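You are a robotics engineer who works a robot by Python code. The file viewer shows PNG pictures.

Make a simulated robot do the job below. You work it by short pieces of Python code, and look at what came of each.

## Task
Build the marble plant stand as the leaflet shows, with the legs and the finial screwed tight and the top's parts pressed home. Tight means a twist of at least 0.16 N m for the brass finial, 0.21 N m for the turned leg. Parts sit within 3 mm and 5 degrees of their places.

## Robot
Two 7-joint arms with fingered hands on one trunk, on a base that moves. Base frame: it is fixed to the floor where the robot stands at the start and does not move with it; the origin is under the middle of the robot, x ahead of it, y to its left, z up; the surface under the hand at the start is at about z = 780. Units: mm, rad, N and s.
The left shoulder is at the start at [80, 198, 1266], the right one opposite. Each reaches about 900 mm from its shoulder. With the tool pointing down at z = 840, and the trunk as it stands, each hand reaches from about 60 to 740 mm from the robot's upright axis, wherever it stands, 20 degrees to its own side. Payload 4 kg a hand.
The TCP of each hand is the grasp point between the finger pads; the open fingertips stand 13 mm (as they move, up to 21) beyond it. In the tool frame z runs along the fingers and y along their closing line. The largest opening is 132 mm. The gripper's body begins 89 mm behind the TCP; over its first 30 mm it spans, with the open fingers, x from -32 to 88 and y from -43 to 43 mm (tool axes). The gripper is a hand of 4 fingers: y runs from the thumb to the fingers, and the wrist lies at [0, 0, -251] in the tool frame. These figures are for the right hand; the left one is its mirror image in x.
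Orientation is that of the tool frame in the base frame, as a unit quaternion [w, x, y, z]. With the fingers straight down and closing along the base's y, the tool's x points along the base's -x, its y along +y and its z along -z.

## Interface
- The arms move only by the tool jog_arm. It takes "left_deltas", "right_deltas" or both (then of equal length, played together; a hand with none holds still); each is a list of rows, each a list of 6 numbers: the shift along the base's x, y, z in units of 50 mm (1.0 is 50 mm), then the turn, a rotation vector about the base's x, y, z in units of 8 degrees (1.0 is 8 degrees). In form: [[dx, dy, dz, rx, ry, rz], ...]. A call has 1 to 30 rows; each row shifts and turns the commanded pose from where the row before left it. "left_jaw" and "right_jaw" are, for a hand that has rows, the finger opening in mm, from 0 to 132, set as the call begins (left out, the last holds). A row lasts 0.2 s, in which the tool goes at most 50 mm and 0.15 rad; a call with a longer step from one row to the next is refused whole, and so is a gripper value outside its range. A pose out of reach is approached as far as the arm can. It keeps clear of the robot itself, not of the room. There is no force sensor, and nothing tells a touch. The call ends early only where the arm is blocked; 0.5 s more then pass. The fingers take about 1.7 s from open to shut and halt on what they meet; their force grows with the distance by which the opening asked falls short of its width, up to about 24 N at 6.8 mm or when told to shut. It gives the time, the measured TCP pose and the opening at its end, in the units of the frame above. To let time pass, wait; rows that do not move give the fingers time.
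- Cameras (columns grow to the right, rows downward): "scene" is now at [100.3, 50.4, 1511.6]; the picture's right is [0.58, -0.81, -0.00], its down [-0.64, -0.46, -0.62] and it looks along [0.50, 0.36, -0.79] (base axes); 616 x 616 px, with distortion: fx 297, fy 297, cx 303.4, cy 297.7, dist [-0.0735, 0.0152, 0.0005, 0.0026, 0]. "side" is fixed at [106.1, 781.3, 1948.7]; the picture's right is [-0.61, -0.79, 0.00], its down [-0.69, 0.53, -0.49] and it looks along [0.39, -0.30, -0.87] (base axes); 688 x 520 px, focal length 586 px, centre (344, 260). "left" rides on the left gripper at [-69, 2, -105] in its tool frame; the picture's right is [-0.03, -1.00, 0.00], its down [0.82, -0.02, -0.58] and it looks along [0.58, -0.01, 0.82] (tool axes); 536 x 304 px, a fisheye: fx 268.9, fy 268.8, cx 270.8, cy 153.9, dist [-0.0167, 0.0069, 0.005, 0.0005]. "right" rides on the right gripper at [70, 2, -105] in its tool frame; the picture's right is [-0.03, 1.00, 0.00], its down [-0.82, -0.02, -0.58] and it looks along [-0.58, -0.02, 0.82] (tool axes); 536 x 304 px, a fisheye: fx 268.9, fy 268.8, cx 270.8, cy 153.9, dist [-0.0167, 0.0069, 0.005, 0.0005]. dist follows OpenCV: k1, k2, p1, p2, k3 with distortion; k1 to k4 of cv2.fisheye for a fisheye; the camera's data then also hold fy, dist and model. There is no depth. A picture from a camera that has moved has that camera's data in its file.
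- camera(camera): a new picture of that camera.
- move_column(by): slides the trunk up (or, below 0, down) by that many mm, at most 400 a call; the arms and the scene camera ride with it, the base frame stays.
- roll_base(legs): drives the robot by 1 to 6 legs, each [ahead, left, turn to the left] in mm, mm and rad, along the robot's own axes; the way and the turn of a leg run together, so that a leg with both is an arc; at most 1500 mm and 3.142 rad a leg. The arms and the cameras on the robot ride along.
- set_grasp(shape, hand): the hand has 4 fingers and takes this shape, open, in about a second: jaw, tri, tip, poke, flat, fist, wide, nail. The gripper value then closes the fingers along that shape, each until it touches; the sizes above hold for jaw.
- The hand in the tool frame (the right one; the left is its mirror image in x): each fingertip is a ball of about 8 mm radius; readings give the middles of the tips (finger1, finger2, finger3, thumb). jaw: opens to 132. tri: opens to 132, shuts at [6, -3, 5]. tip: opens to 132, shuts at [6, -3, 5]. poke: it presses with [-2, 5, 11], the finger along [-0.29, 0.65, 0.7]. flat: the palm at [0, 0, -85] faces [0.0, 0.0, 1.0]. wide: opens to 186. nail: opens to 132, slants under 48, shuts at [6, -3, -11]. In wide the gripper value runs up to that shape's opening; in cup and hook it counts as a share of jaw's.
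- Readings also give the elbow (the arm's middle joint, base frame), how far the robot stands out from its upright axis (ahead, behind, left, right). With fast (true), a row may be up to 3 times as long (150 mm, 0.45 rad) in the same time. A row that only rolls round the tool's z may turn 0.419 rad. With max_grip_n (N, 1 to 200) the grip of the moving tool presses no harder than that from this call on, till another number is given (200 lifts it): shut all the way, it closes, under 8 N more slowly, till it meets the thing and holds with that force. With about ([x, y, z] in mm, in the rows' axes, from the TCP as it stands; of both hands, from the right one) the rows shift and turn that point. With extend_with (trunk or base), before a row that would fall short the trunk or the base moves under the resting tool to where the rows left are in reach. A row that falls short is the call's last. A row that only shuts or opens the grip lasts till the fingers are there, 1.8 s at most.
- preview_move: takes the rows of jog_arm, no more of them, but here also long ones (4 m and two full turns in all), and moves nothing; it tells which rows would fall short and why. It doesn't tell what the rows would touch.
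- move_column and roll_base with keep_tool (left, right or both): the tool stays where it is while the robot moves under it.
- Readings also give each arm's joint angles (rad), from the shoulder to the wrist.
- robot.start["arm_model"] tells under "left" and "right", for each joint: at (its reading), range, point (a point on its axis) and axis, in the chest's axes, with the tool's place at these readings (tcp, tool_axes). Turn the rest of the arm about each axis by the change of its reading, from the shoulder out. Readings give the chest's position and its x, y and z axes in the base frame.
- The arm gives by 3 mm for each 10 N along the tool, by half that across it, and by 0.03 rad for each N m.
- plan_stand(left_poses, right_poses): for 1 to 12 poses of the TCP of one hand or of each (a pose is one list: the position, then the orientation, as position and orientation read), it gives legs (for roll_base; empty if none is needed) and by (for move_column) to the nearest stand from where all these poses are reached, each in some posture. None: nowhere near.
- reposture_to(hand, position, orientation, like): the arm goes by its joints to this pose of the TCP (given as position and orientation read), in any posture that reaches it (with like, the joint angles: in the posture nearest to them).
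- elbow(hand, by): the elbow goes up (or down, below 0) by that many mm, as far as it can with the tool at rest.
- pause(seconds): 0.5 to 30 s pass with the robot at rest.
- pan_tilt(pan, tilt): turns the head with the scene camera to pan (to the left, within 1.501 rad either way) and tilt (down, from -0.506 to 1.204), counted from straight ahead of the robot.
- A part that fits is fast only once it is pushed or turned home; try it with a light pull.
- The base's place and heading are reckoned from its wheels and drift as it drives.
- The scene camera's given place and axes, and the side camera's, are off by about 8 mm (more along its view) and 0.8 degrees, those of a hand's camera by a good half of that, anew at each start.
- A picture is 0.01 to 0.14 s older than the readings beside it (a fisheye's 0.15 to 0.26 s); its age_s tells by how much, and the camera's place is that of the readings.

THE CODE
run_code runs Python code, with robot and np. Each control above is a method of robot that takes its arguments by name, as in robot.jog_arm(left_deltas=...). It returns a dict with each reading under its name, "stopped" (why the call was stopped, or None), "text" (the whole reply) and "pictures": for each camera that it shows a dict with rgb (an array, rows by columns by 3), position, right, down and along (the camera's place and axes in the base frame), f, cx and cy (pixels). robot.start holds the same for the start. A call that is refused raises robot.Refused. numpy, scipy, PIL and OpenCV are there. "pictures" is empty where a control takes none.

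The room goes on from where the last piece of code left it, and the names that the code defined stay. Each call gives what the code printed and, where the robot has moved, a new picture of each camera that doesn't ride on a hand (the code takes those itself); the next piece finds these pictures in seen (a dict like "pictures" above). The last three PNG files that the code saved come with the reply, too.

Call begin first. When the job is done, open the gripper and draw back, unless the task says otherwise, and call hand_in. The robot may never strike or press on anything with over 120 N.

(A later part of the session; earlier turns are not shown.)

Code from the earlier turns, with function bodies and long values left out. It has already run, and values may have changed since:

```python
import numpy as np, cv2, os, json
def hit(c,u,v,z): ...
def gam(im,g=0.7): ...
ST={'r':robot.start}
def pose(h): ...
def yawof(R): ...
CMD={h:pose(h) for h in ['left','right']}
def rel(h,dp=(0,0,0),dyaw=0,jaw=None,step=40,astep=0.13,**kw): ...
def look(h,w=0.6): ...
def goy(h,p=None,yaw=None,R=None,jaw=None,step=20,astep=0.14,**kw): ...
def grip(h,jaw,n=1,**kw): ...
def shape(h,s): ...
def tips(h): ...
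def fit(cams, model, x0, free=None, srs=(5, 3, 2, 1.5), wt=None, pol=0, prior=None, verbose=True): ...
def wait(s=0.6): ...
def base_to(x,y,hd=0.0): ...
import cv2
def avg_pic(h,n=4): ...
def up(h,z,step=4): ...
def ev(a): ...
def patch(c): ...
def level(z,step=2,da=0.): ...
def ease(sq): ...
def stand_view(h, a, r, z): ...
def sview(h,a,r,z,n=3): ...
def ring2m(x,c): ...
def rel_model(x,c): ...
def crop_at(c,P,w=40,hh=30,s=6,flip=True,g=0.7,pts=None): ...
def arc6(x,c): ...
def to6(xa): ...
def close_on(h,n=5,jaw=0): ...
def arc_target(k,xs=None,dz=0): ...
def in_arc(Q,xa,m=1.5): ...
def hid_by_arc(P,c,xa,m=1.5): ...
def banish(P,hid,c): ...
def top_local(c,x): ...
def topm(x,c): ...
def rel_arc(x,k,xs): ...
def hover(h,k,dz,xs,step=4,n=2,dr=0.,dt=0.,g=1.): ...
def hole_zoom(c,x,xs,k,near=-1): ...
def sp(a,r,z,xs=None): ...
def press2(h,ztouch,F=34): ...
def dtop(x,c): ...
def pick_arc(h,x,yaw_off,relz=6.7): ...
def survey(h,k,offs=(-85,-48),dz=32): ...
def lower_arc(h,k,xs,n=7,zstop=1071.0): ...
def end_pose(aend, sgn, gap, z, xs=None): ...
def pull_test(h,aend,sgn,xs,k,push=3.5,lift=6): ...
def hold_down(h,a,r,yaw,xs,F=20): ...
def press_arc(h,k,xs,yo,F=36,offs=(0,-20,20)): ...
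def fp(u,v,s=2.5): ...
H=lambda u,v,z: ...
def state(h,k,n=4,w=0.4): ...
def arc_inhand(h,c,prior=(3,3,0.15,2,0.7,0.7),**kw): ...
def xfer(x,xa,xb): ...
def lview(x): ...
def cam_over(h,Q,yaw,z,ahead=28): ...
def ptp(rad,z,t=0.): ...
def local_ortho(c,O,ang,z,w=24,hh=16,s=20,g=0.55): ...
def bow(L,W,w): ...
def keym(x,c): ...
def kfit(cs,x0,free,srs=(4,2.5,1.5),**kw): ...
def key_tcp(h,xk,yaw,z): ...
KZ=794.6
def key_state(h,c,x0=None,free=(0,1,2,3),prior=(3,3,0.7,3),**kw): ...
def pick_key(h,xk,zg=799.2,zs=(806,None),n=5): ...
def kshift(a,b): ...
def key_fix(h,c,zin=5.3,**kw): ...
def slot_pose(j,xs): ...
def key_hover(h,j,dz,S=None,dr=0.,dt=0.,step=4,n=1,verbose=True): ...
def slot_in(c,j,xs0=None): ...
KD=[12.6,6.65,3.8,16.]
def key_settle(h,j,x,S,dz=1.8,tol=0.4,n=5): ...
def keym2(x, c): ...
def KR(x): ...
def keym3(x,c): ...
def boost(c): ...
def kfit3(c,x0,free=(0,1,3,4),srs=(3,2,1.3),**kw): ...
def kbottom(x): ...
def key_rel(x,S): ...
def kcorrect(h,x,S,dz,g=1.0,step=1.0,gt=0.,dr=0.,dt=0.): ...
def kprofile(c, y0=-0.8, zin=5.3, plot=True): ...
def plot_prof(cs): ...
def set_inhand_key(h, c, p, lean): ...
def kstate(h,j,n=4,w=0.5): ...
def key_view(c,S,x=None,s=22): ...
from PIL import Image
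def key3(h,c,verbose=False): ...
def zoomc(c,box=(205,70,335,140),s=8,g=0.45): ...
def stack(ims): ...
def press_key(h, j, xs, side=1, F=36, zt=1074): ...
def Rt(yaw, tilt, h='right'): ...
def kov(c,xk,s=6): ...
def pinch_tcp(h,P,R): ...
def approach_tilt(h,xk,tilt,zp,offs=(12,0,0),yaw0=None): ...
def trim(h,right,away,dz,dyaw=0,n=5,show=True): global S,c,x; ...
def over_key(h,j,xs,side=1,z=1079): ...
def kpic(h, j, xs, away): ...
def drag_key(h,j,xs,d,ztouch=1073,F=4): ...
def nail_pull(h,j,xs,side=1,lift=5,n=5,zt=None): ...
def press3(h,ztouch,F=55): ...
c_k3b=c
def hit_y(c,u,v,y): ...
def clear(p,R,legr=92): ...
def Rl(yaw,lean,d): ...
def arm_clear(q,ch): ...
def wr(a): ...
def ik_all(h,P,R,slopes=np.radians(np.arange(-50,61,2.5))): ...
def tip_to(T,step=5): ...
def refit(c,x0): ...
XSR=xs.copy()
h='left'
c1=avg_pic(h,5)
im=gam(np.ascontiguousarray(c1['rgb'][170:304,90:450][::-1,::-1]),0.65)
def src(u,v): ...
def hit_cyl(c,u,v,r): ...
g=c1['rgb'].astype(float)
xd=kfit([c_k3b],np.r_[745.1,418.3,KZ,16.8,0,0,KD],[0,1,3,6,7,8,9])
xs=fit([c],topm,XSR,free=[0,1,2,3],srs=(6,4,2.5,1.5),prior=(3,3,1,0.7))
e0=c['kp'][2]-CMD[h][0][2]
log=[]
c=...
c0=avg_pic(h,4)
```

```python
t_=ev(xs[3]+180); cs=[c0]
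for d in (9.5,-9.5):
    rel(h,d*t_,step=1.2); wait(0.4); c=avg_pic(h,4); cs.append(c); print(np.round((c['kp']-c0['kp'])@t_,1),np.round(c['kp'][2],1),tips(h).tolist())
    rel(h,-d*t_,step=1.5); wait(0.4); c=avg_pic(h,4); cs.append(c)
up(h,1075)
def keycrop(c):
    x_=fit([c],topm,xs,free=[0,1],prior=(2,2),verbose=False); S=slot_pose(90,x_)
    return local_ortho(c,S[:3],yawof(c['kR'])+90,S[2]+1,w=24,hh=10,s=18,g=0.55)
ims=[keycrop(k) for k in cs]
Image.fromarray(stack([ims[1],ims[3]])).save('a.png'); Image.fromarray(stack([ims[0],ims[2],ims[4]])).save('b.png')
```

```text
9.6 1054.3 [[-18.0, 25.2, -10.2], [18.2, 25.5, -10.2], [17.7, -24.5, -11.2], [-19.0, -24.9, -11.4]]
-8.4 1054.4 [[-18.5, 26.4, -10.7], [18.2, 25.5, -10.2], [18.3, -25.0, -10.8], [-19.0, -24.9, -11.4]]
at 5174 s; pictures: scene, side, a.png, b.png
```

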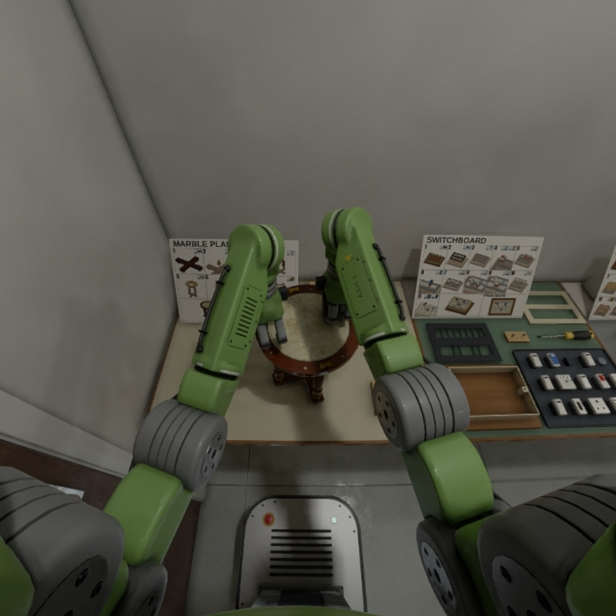

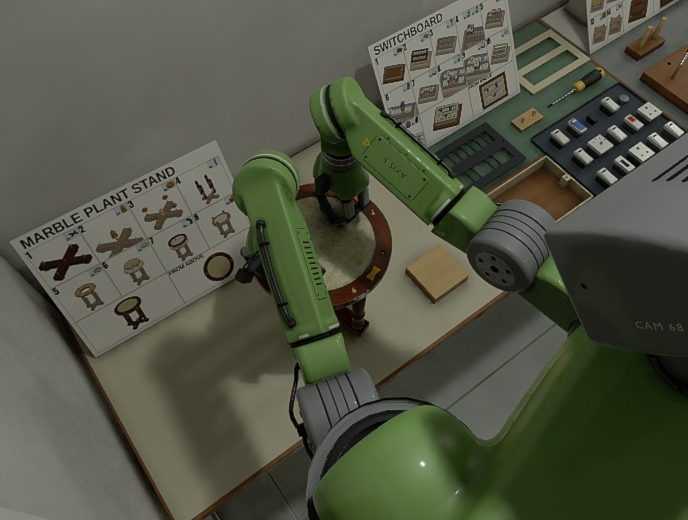

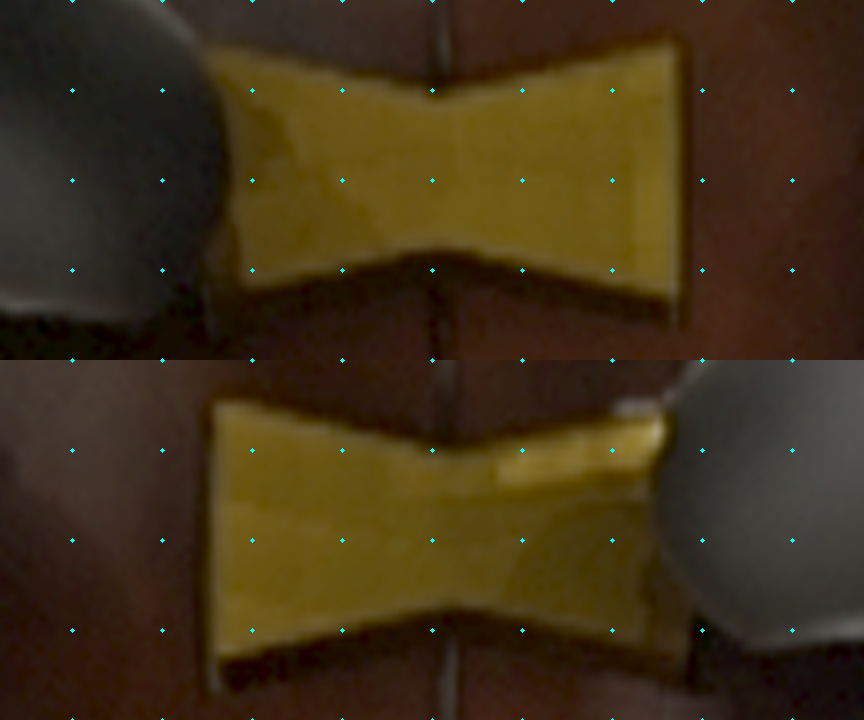

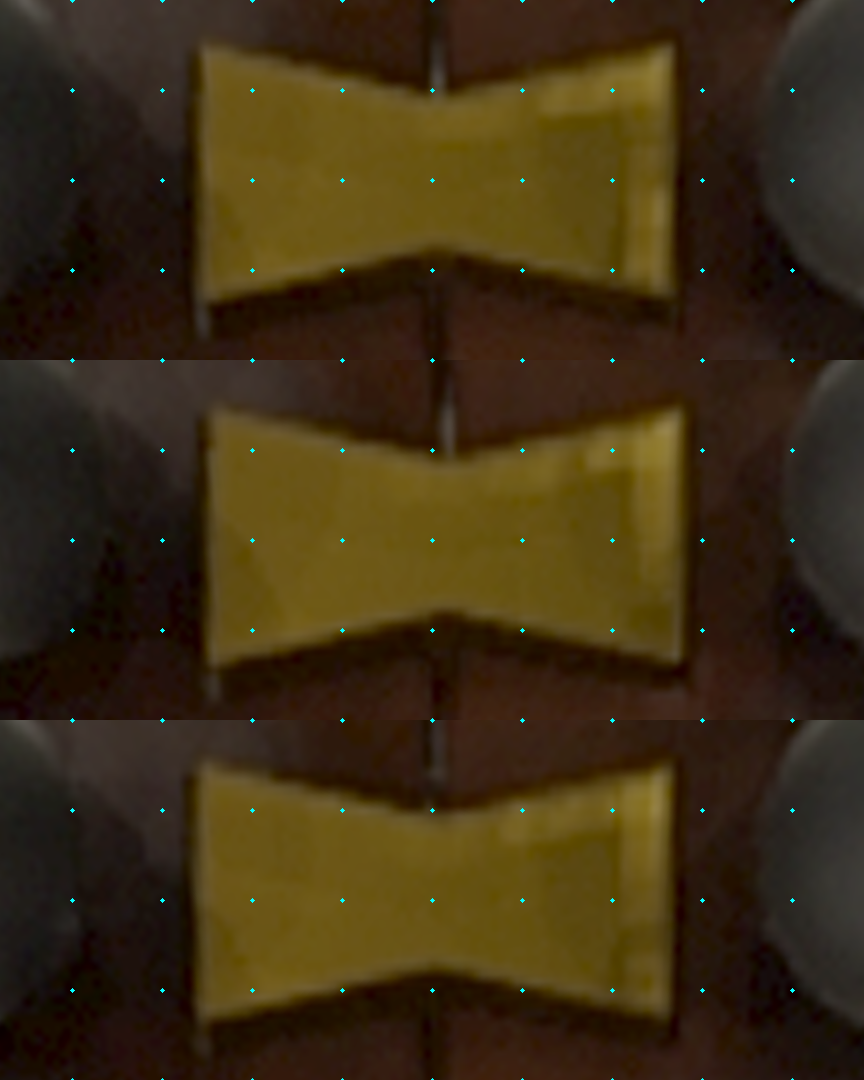

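```python
c=look(h); rel(h,[0,0,1058-c['kp'][2]],step=3); c=look(h); rel(h,[0,0,1054.3-c['kp'][2]],step=1); wait(0.3); c0=avg_pic(h,4); cs=[c0]; print(c0['kp'])
for d in (12.8,-11.3):
    rel(h,d*t_,step=1.2); wait(0.4); c=avg_pic(h,4); cs.append(c); print(np.round((c['kp']-c0['kp'])@t_,1),np.round(c['kp'][2],1),tips(h).tolist())
    rel(h,-d*t_,step=1.5); wait(0.4); c=avg_pic(h,4); cs.append(c)
up(h,1075)
ims=[keycrop(k) for k in cs]
Image.fromarray(stack([ims[1],ims[3]])).save('a.png'); Image.fromarray(stack([ims[0],ims[2],ims[4]])).save('b.png')
```

```text
[ 529.74  595.53 1055.29]
10.7 1055.5 [[-17.8, 24.7, -11.0], [18.2, 25.5, -10.2], [17.5, -25.1, -10.8], [-18.6, -27.0, -9.6]]
-10.1 1055.5 [[-19.0, 28.4, -10.1], [18.2, 25.5, -10.2], [17.1, -26.4, -10.4], [-19.1, -26.0, -10.6]]
at 5191 s; pictures: scene, side, a.png, b.png
```

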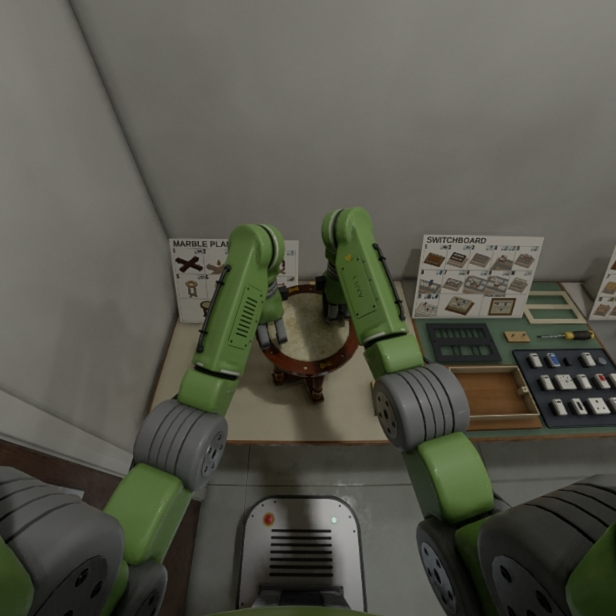

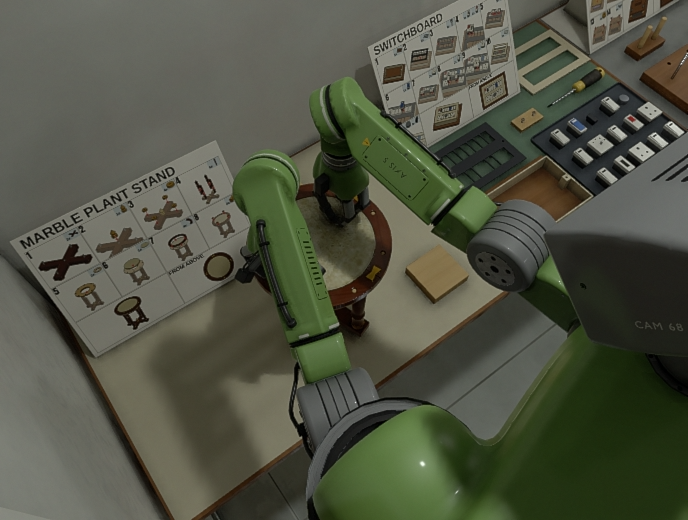

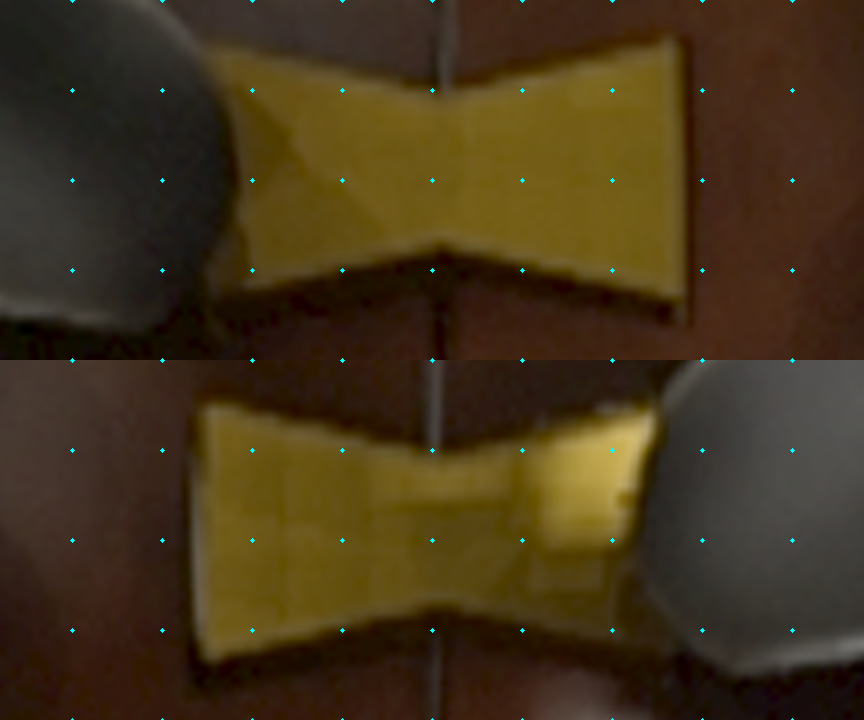

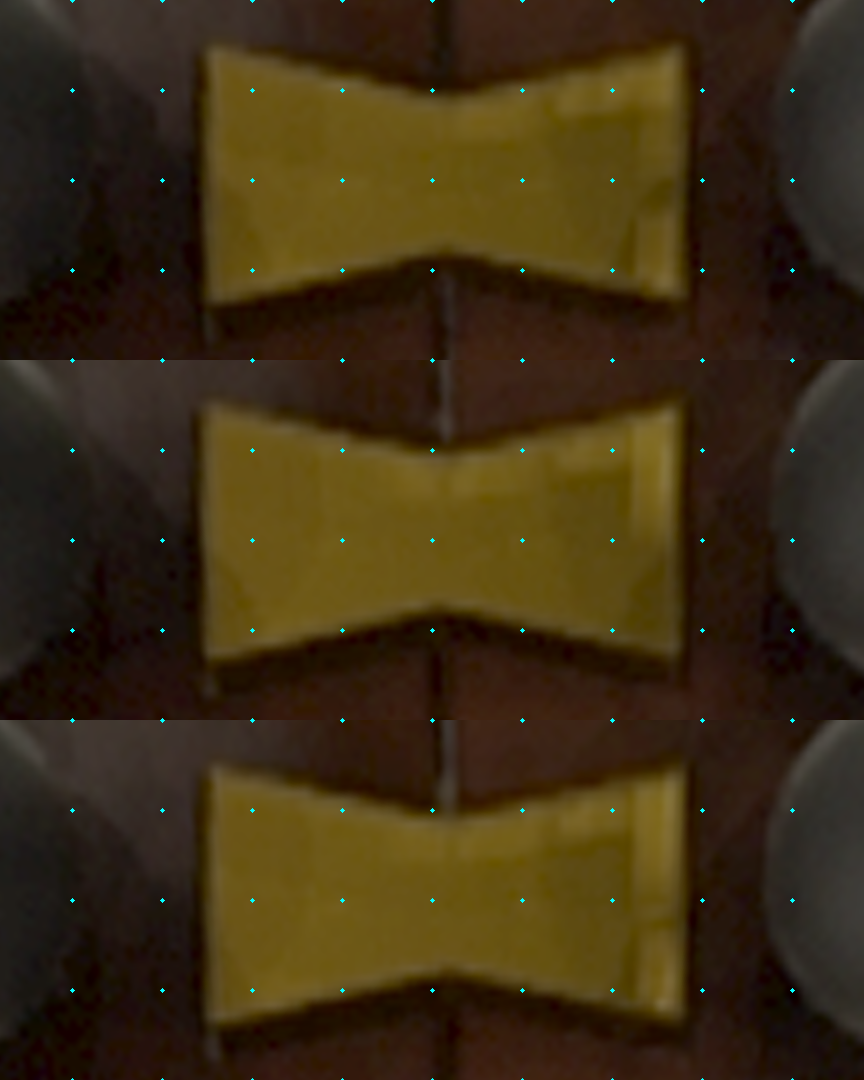

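```python
up('left',1110); up('right',1105)
goy('right',[560,260,1110],30,step=20); goy('left',[560,750,1110],60,step=20)
shape('left','jaw'); grip('left',100,max_grip_n=200); grip('right',100,max_grip_n=200)
goy('right',[540,240,1110],0,step=20); goy('left',[540,770,1110],20,step=20)
base_to(-120,480); wait(1.0)
s1=robot.camera(camera='side')['pictures']['side']['rgb']; s0=robot.start['pictures']['side']['rgb']
Image.fromarray(np.hstack([s0,s1])).save('a.png'); print(pose('left')[0],pose('right')[0],ST['r']['left_width'],ST['r']['right_width'])
```

```text
base [-124.1, 473.0, 0.002] None
[ 373.8  727.7 1109.8] [ 377.2  198.3 1110.9] 96.2 98.0
at 5212 s; pictures: scene, side, a.png
```

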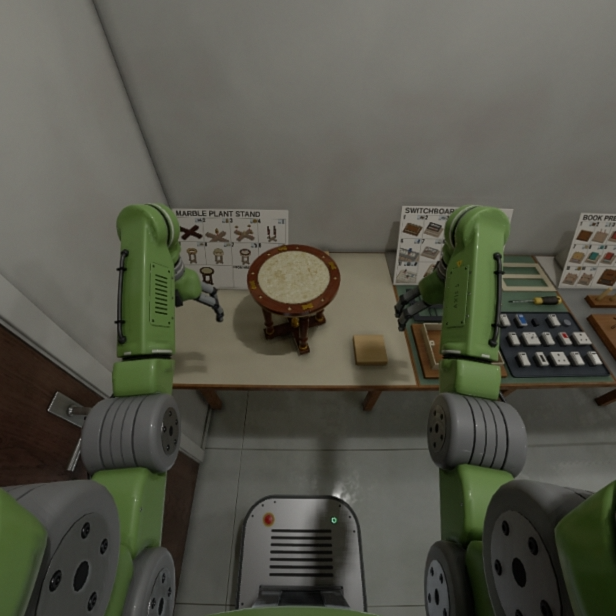

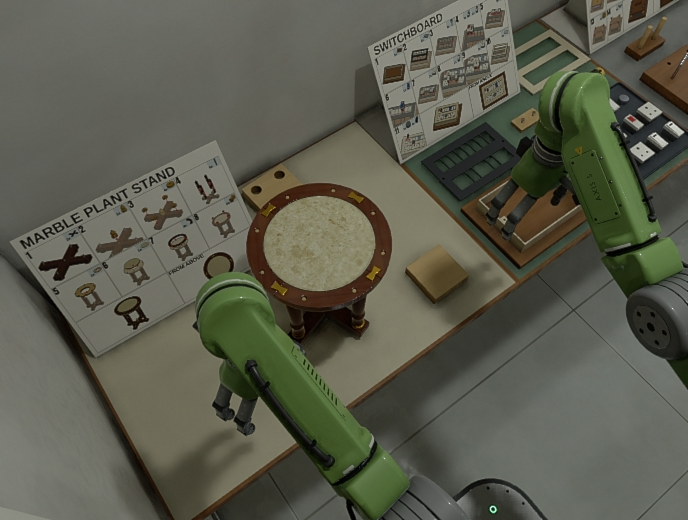

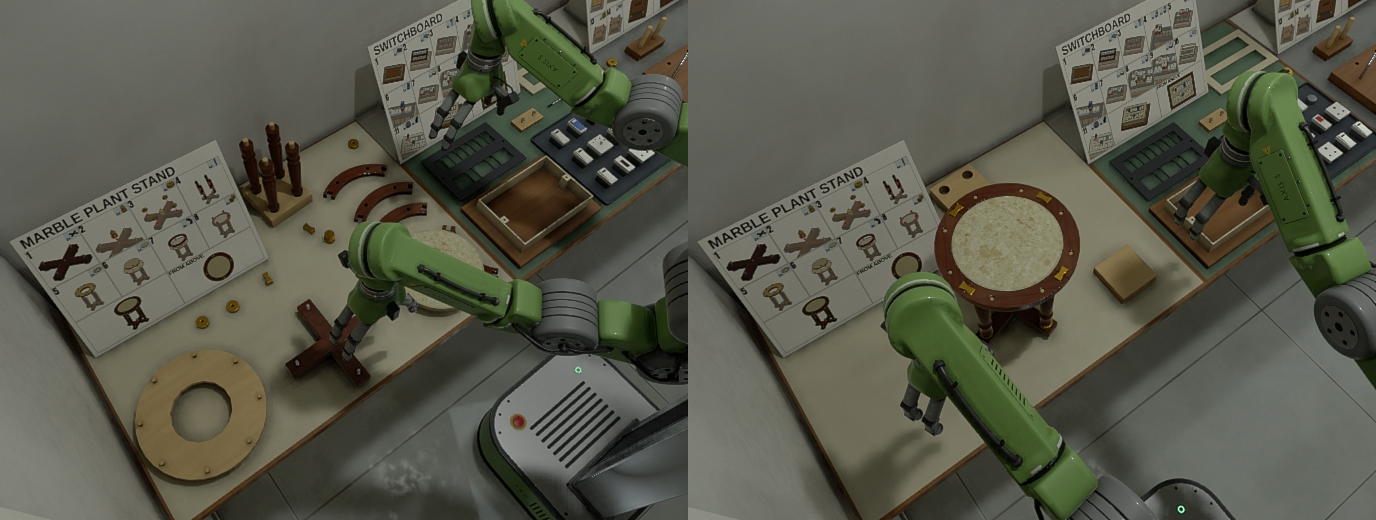

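Request:
hand_in()

```text
Handed in.
```

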